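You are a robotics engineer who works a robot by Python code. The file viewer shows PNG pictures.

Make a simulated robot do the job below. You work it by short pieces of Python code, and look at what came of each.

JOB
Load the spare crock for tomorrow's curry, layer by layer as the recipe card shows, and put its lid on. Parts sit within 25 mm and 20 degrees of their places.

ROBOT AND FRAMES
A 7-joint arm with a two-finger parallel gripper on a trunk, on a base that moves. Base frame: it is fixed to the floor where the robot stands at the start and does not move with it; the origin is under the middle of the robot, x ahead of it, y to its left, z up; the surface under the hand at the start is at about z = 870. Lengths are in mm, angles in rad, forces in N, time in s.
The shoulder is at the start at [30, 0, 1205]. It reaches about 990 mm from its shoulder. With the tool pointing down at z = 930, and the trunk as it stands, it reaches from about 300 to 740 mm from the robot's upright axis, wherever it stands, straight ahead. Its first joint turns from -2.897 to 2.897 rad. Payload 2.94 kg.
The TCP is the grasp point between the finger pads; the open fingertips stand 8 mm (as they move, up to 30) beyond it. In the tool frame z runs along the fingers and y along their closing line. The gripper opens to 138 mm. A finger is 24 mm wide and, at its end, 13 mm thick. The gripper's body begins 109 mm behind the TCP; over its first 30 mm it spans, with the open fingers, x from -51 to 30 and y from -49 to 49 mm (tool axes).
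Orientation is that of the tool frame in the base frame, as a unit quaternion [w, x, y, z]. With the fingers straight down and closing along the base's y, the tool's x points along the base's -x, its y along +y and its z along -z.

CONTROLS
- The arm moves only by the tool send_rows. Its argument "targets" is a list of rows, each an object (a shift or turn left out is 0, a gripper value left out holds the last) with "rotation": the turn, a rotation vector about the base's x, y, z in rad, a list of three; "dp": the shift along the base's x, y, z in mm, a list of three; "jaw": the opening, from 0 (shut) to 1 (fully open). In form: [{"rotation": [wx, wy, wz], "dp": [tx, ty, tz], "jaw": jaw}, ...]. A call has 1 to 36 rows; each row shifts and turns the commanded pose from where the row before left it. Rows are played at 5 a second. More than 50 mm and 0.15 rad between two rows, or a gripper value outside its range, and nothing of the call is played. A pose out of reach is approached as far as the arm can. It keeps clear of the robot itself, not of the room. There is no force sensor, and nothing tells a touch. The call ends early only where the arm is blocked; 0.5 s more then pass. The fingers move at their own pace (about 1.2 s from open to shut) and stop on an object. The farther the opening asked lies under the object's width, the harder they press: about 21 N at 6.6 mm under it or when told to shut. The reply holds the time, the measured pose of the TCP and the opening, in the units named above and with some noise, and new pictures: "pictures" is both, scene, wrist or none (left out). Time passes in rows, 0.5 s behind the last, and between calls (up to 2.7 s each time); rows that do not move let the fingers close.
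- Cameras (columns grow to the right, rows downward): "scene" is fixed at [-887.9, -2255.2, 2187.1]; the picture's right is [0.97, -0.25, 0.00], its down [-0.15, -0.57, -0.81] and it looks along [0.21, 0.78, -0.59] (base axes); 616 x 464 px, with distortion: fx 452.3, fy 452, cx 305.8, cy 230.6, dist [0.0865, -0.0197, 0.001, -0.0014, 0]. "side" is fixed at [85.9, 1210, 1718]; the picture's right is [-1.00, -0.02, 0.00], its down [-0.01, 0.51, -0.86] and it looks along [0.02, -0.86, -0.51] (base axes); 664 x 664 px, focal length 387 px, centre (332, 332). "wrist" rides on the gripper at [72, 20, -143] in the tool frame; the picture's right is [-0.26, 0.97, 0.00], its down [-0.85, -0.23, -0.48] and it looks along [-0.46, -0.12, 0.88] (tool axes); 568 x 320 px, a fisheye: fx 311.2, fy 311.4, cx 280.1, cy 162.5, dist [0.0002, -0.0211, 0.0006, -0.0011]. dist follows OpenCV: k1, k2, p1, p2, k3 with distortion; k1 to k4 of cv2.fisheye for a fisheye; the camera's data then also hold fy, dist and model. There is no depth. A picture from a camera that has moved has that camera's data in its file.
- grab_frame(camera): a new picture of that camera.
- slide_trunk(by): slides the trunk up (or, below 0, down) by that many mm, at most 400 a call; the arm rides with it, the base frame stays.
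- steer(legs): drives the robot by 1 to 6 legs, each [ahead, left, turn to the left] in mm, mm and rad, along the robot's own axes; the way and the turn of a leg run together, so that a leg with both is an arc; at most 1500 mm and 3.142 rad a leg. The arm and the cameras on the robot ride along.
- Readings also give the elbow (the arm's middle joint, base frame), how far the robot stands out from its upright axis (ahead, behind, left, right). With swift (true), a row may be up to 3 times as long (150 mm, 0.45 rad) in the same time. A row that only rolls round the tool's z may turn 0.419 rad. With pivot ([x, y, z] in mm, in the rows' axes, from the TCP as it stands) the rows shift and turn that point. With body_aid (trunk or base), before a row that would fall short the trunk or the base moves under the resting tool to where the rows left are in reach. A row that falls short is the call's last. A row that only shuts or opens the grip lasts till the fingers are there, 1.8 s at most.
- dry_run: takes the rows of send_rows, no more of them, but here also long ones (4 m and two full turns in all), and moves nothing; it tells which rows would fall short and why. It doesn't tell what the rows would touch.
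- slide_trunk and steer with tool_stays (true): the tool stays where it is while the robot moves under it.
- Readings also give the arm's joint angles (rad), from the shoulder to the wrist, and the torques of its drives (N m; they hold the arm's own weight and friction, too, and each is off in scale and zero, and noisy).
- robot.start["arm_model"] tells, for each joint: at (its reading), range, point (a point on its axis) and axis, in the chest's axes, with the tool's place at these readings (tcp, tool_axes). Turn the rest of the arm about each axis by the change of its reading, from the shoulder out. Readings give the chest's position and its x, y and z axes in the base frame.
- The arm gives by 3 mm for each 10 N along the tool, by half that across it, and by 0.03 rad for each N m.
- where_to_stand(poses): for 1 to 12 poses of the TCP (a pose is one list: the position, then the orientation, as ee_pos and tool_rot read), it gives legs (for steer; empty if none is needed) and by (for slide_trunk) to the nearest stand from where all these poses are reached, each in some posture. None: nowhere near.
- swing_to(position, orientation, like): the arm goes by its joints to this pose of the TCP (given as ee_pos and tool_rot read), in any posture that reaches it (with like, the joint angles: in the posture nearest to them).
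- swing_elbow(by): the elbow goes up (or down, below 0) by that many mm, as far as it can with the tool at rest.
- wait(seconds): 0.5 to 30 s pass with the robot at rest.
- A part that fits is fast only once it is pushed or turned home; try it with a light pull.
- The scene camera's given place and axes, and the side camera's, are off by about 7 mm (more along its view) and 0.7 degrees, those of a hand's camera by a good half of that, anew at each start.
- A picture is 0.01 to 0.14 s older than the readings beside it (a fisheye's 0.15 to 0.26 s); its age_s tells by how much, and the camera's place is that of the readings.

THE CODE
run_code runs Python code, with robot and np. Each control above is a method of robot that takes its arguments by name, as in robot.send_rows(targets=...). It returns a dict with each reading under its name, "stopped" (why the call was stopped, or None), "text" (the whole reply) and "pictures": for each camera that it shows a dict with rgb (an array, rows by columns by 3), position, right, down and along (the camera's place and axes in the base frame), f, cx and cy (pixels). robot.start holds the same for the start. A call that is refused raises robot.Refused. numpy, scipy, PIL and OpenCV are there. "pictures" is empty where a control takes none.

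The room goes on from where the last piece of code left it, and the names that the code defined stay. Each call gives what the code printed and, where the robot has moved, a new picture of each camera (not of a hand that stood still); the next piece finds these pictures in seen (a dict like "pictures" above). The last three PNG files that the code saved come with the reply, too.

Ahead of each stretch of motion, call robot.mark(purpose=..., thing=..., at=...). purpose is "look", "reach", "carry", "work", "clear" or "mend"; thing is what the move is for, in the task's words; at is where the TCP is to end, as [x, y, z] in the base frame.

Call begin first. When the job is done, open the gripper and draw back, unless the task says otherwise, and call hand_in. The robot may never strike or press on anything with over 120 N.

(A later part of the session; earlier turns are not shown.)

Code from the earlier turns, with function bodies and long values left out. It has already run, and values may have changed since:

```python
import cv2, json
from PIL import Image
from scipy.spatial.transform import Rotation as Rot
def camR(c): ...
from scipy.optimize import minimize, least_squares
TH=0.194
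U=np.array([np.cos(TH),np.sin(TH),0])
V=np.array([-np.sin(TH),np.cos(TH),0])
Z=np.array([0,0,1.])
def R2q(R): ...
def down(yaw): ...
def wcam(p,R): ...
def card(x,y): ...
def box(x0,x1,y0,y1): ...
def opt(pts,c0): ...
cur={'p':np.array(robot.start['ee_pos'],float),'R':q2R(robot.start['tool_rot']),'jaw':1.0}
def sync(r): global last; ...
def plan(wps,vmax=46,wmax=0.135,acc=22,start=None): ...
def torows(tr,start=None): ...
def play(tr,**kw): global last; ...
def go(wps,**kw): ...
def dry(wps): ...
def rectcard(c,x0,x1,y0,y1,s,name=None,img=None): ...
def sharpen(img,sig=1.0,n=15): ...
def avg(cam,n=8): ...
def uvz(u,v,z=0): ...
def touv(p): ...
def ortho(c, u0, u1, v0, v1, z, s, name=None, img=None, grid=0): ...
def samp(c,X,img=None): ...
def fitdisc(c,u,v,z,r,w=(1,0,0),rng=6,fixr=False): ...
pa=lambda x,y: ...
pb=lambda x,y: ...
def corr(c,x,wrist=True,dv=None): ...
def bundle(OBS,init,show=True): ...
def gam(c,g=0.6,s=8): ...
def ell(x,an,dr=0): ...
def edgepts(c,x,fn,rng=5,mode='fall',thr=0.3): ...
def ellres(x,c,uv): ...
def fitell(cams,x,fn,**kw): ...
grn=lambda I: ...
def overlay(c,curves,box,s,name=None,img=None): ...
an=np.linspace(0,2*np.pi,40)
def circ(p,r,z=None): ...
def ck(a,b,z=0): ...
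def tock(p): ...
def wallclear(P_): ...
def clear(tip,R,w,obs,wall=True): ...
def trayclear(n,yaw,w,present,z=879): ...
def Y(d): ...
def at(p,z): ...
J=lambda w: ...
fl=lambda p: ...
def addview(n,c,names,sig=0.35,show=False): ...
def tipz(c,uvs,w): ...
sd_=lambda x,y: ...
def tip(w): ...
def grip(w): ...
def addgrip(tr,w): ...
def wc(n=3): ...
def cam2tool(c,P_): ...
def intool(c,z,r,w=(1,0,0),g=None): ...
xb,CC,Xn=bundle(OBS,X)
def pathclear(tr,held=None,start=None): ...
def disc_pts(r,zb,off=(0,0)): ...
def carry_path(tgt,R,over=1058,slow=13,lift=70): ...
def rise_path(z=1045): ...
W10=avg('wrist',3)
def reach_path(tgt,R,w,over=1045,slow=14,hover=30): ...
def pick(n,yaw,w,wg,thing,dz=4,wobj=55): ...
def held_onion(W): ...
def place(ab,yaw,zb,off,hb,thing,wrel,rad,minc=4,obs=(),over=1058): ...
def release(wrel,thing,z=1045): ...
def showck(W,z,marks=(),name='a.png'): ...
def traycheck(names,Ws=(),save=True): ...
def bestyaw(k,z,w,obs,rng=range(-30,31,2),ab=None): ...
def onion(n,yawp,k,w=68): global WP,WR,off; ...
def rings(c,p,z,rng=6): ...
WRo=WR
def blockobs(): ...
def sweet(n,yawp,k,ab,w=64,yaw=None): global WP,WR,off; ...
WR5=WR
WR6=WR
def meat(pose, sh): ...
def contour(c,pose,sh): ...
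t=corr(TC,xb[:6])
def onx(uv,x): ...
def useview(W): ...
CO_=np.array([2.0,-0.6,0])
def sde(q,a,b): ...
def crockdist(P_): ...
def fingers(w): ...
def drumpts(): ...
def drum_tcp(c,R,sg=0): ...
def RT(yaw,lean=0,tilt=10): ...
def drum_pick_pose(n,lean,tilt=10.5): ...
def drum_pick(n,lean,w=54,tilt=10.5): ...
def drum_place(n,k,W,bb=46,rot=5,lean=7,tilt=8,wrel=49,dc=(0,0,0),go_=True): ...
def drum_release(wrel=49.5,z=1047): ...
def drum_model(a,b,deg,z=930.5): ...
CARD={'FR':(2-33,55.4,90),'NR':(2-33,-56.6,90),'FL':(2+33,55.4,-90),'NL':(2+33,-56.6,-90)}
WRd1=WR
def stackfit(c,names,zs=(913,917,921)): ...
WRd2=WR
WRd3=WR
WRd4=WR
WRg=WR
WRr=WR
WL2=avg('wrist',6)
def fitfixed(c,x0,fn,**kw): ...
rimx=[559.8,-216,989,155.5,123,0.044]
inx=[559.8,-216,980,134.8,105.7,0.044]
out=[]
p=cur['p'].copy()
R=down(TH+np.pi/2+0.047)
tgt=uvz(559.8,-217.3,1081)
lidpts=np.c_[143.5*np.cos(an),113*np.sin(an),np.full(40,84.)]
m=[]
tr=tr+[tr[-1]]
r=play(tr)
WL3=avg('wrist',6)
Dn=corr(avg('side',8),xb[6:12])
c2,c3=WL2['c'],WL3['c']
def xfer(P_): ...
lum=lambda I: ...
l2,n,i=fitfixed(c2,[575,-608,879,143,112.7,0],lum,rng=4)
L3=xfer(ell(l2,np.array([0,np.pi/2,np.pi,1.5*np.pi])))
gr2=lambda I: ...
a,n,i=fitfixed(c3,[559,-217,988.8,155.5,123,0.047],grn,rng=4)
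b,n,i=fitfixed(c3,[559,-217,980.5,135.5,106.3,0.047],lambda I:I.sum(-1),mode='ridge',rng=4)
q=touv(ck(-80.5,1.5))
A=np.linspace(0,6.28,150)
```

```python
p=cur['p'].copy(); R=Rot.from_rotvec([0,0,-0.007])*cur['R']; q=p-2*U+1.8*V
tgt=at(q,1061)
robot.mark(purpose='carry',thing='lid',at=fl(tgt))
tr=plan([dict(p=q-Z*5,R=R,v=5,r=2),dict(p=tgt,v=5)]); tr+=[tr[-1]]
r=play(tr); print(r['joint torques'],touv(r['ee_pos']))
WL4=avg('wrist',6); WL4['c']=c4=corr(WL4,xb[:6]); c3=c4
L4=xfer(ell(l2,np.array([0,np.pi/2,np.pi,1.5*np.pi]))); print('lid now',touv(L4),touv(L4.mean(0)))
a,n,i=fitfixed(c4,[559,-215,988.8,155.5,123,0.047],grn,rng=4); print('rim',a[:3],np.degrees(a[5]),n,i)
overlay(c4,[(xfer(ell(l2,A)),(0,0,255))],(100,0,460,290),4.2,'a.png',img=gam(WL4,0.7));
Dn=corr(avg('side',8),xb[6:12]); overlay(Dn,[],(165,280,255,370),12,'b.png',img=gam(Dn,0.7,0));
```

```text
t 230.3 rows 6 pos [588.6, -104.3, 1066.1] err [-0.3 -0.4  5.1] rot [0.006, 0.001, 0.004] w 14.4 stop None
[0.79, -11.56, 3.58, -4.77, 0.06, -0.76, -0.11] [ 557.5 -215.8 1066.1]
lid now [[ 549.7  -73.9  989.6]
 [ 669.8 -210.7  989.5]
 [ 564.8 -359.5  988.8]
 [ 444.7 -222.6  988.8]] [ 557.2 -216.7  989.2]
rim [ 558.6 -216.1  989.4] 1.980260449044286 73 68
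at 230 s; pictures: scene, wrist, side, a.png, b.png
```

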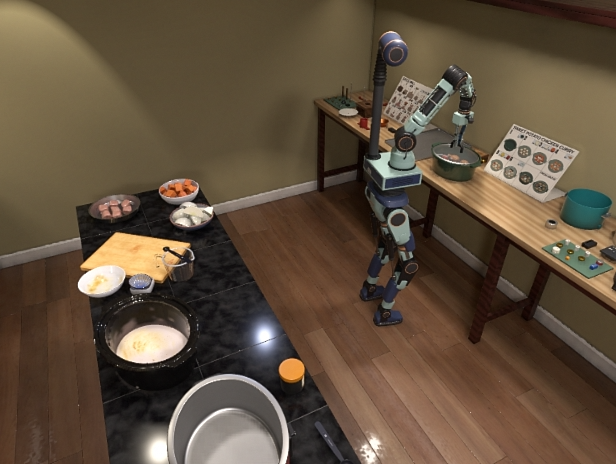

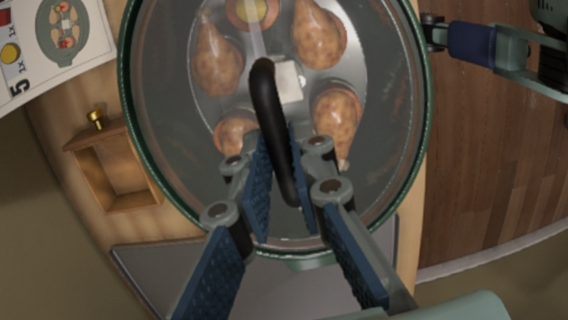

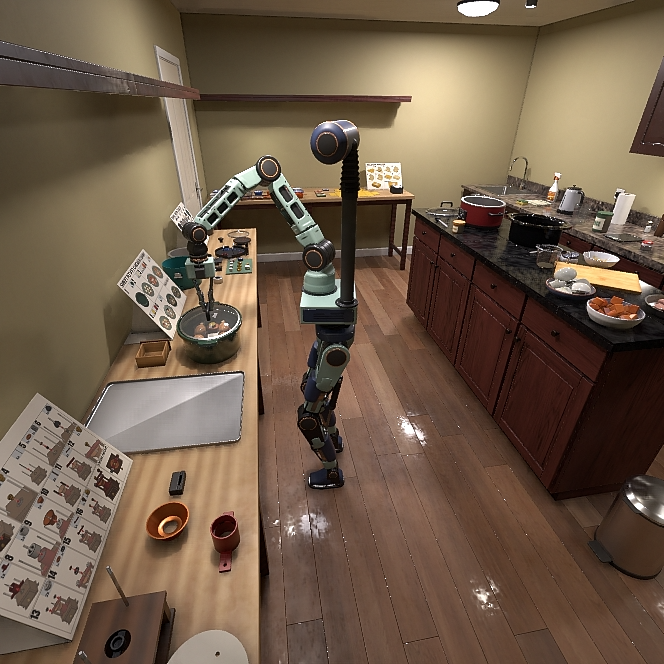

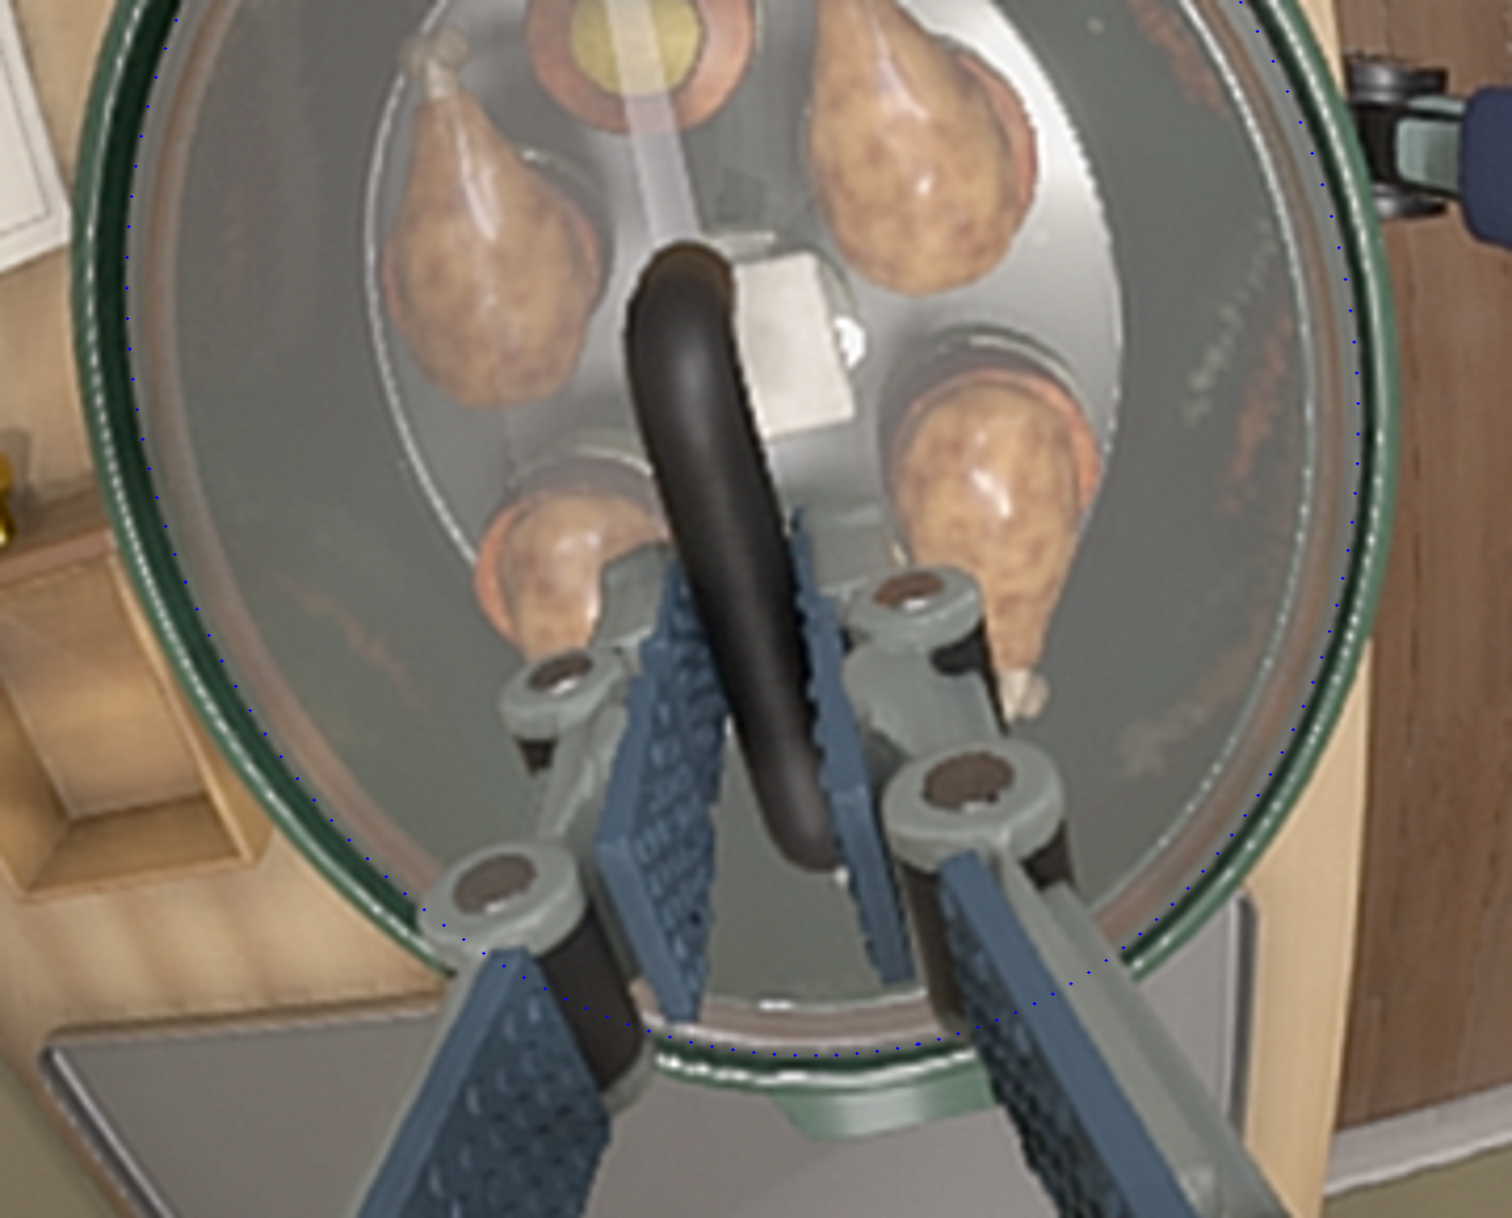

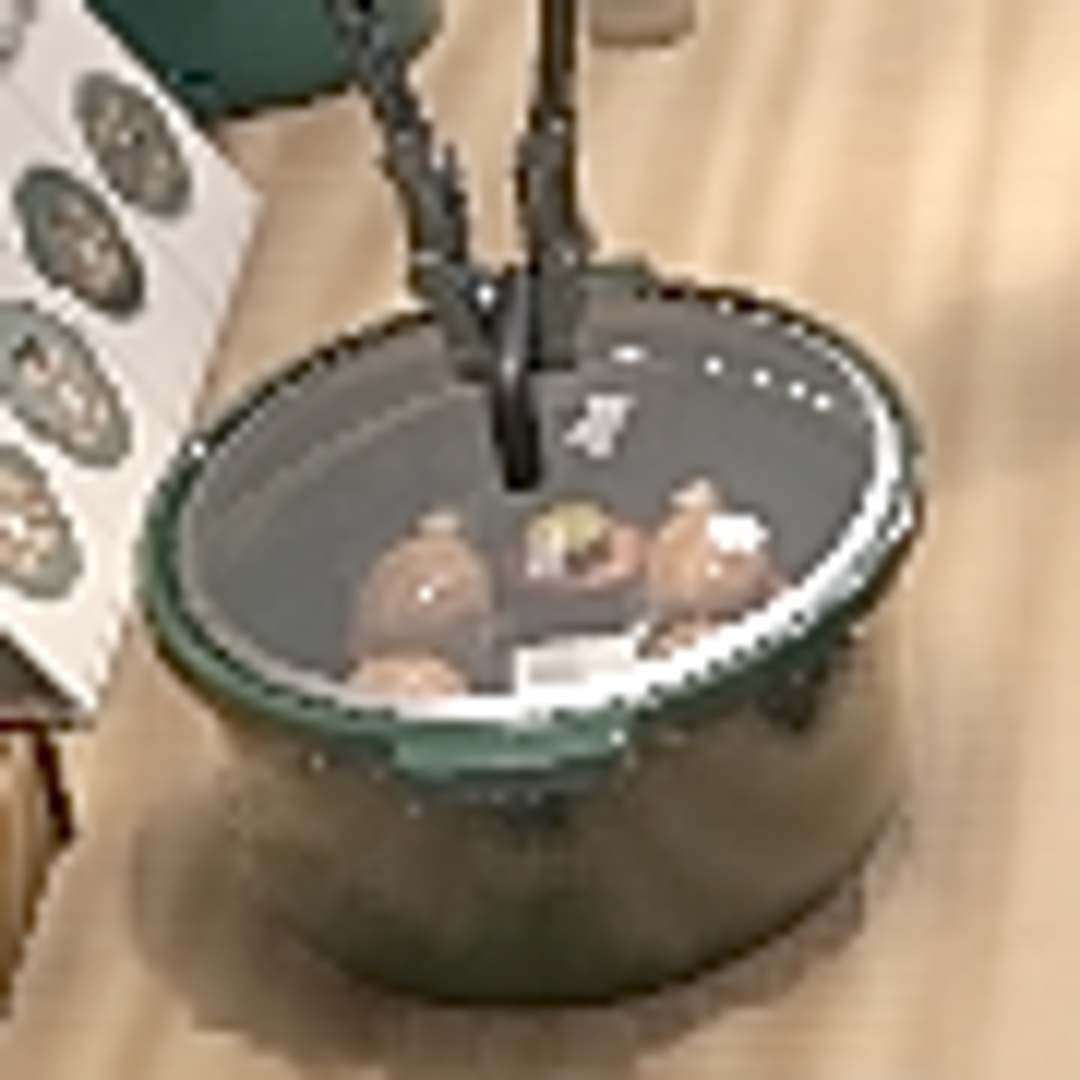

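```python
p=cur['p'].copy(); end=uvz(510,-310,1195)
robot.mark(purpose='clear',thing='lid',at=fl(end))
g=grip(40); st=dict(p=p,R=cur['R'],jaw=J(40))
tr=g+plan([dict(p=p+Z*12,v=10,r=0,jaw=J(48)),dict(p=p+Z*65,jaw=J(80),r=30),dict(p=end,jaw=1.0)],start=st); tr+=[tr[-1]]
r=play(tr); print(r['text'])
WF=avg('wrist',8); WF['c']=cf=corr(WF,xb[:6])
ortho(cf,420,700,-400,-30,987,4,'a.png',grid=0,img=gam(WF,0.7))
Dn=corr(avg('side',8),xb[6:12]); Sn=avg('scene',8)
Image.fromarray(np.hstack([overlay(Dn,[],(170,285,250,365),10,img=gam(Dn,0.7,0)),overlay(Sn,[],(425,128,489,192),12.5,img=gam(Sn,0.7,0))])).save('b.png')
a,n,i=fitfixed(cf,[559,-216,988.8,155.5,123,0.047],grn,rng=5); print('rim',a[:3],np.degrees(a[5]),n,i)
o=ortho(cf,440,680,-370,-70,930,4.5,img=gam(WF,0.9)).astype(float); o=np.clip((o-60)*1.5,0,255).astype(np.uint8)
for k,(a_,b_,y_) in CARD.items():
    for q in touv(drum_model(a_,b_,y_)): cv2.circle(o,(int((-70-q[1])*4.5),int((680-q[0])*4.5)),1,(0,0,255),-1)
Image.fromarray(o).save('c.png')
```

```text
t 232.9 rows 9 pos [558.9, -205.6, 1194.7] err [-1.3  0.3 -0.3] rot [0.001, 0.004, -0.0] w 138.2 stop None
clock: 232.9
ee_pos: [558.9, -205.6, 1194.7]
tool_rot: [0.001, 0.785, -0.62, -0.002]
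grip_width: 138.2
joint angles: [0.852, 0.138, 1.08, 1.871, -0.127, 1.211, -1.522]
joint torques: [0.39, -6.2, 0.9, -7.1, -0.08, 0.1, 0.0]
elbow: [232.9, -298.3, 1559.1]
joints allow a turn about the tool's z of: [4.538, -2.443]
trunk travel left (down, up): [-426.0, 28.0]
robot x, y, heading: [135.7, -264.2, 0.014]
stands out: [515.0, 283.0, 283.0, 283.0]
chest position: [136.8, -266.8, 1203.7]
chest axes: [[0.9999, 0.0131, -0.0001], [-0.0131, 0.9999, 0.0], [0.0001, 0.0, 1.0]]
rim [ 558.3 -216.5  989.6] 1.5534247869508435 145 111
at 233 s; pictures: scene, wrist, side, a.png, b.png, c.png
```

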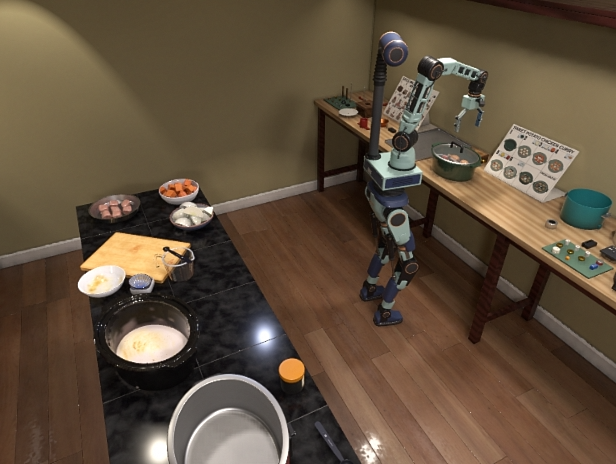

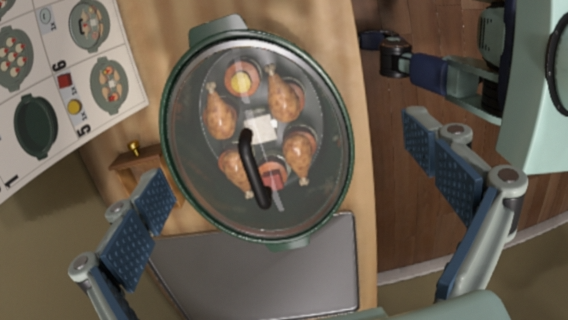

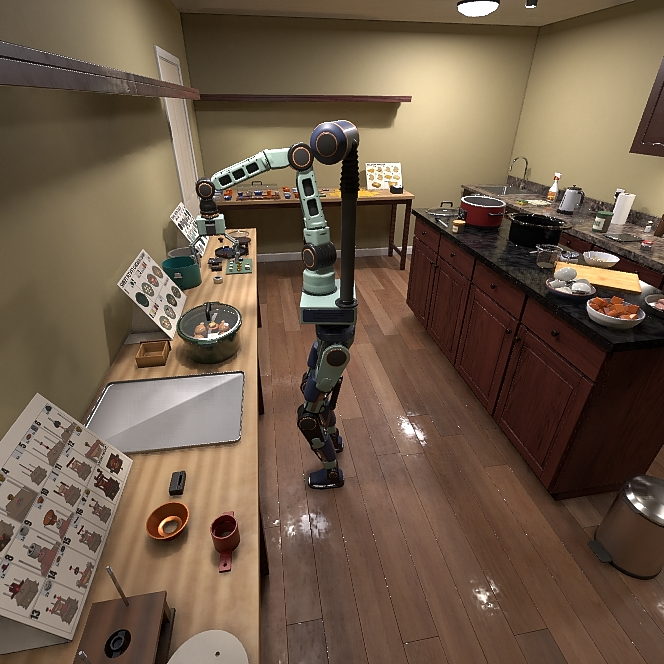

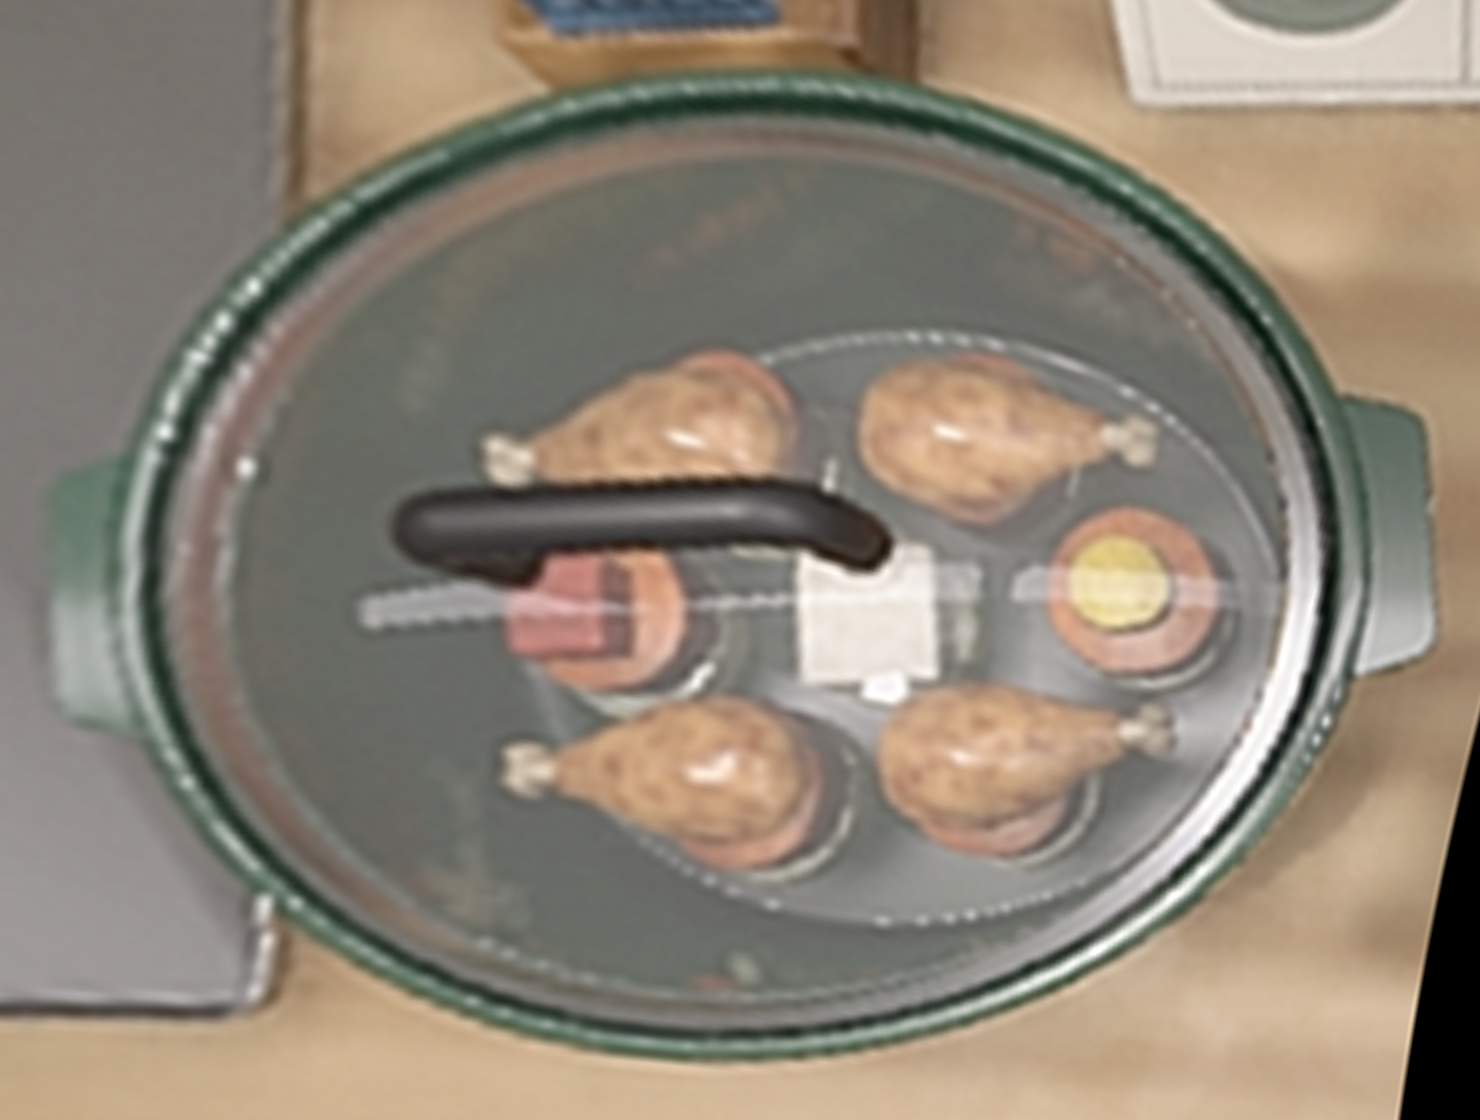

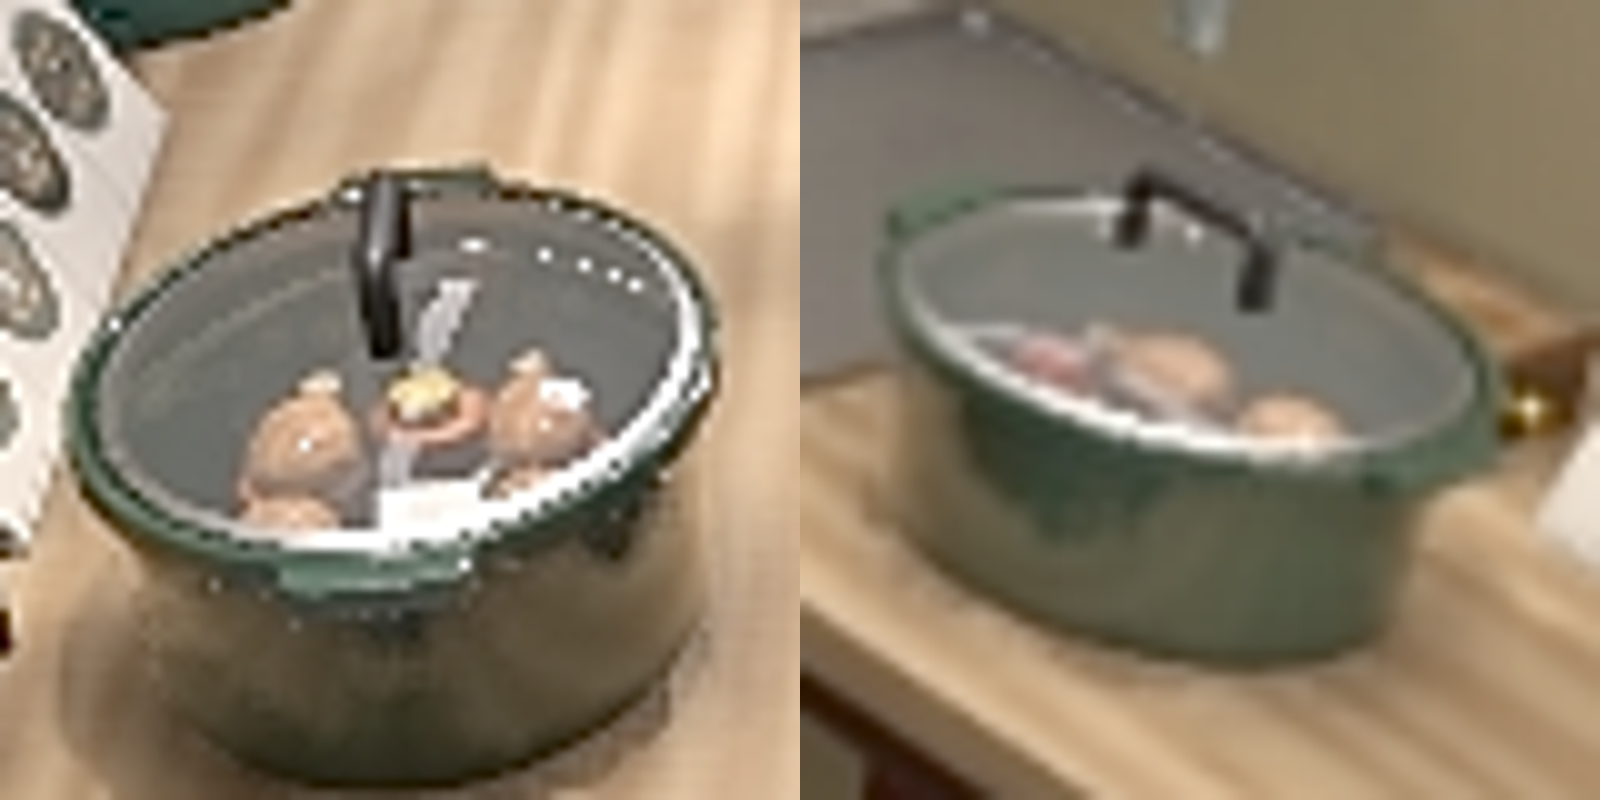

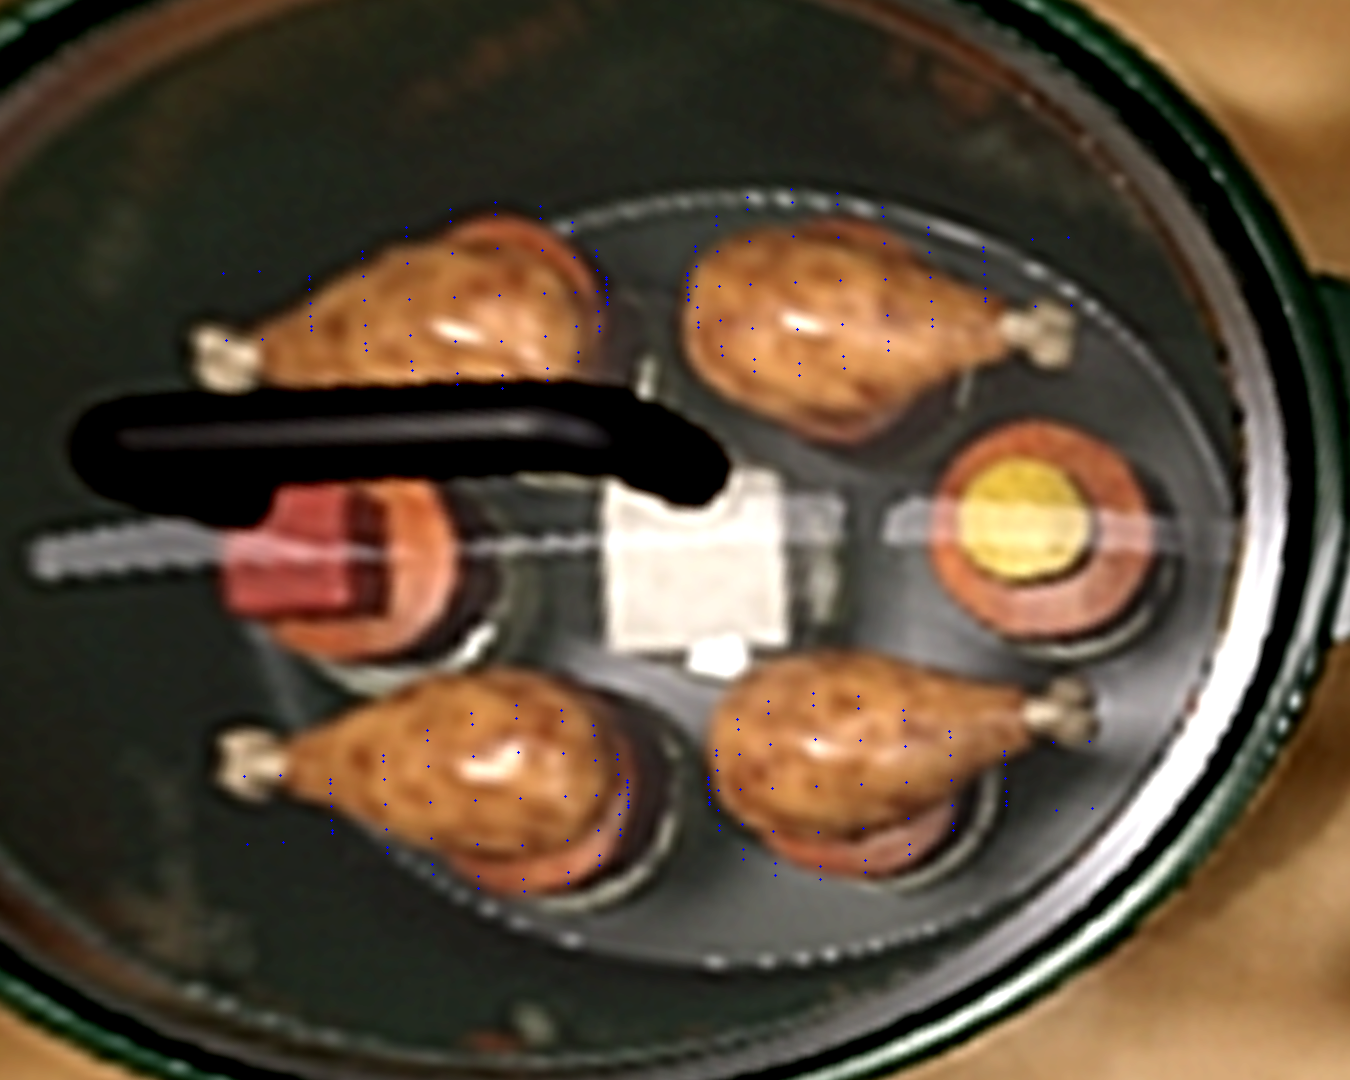

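Request:
hand_in()

```text
Handed in.
```

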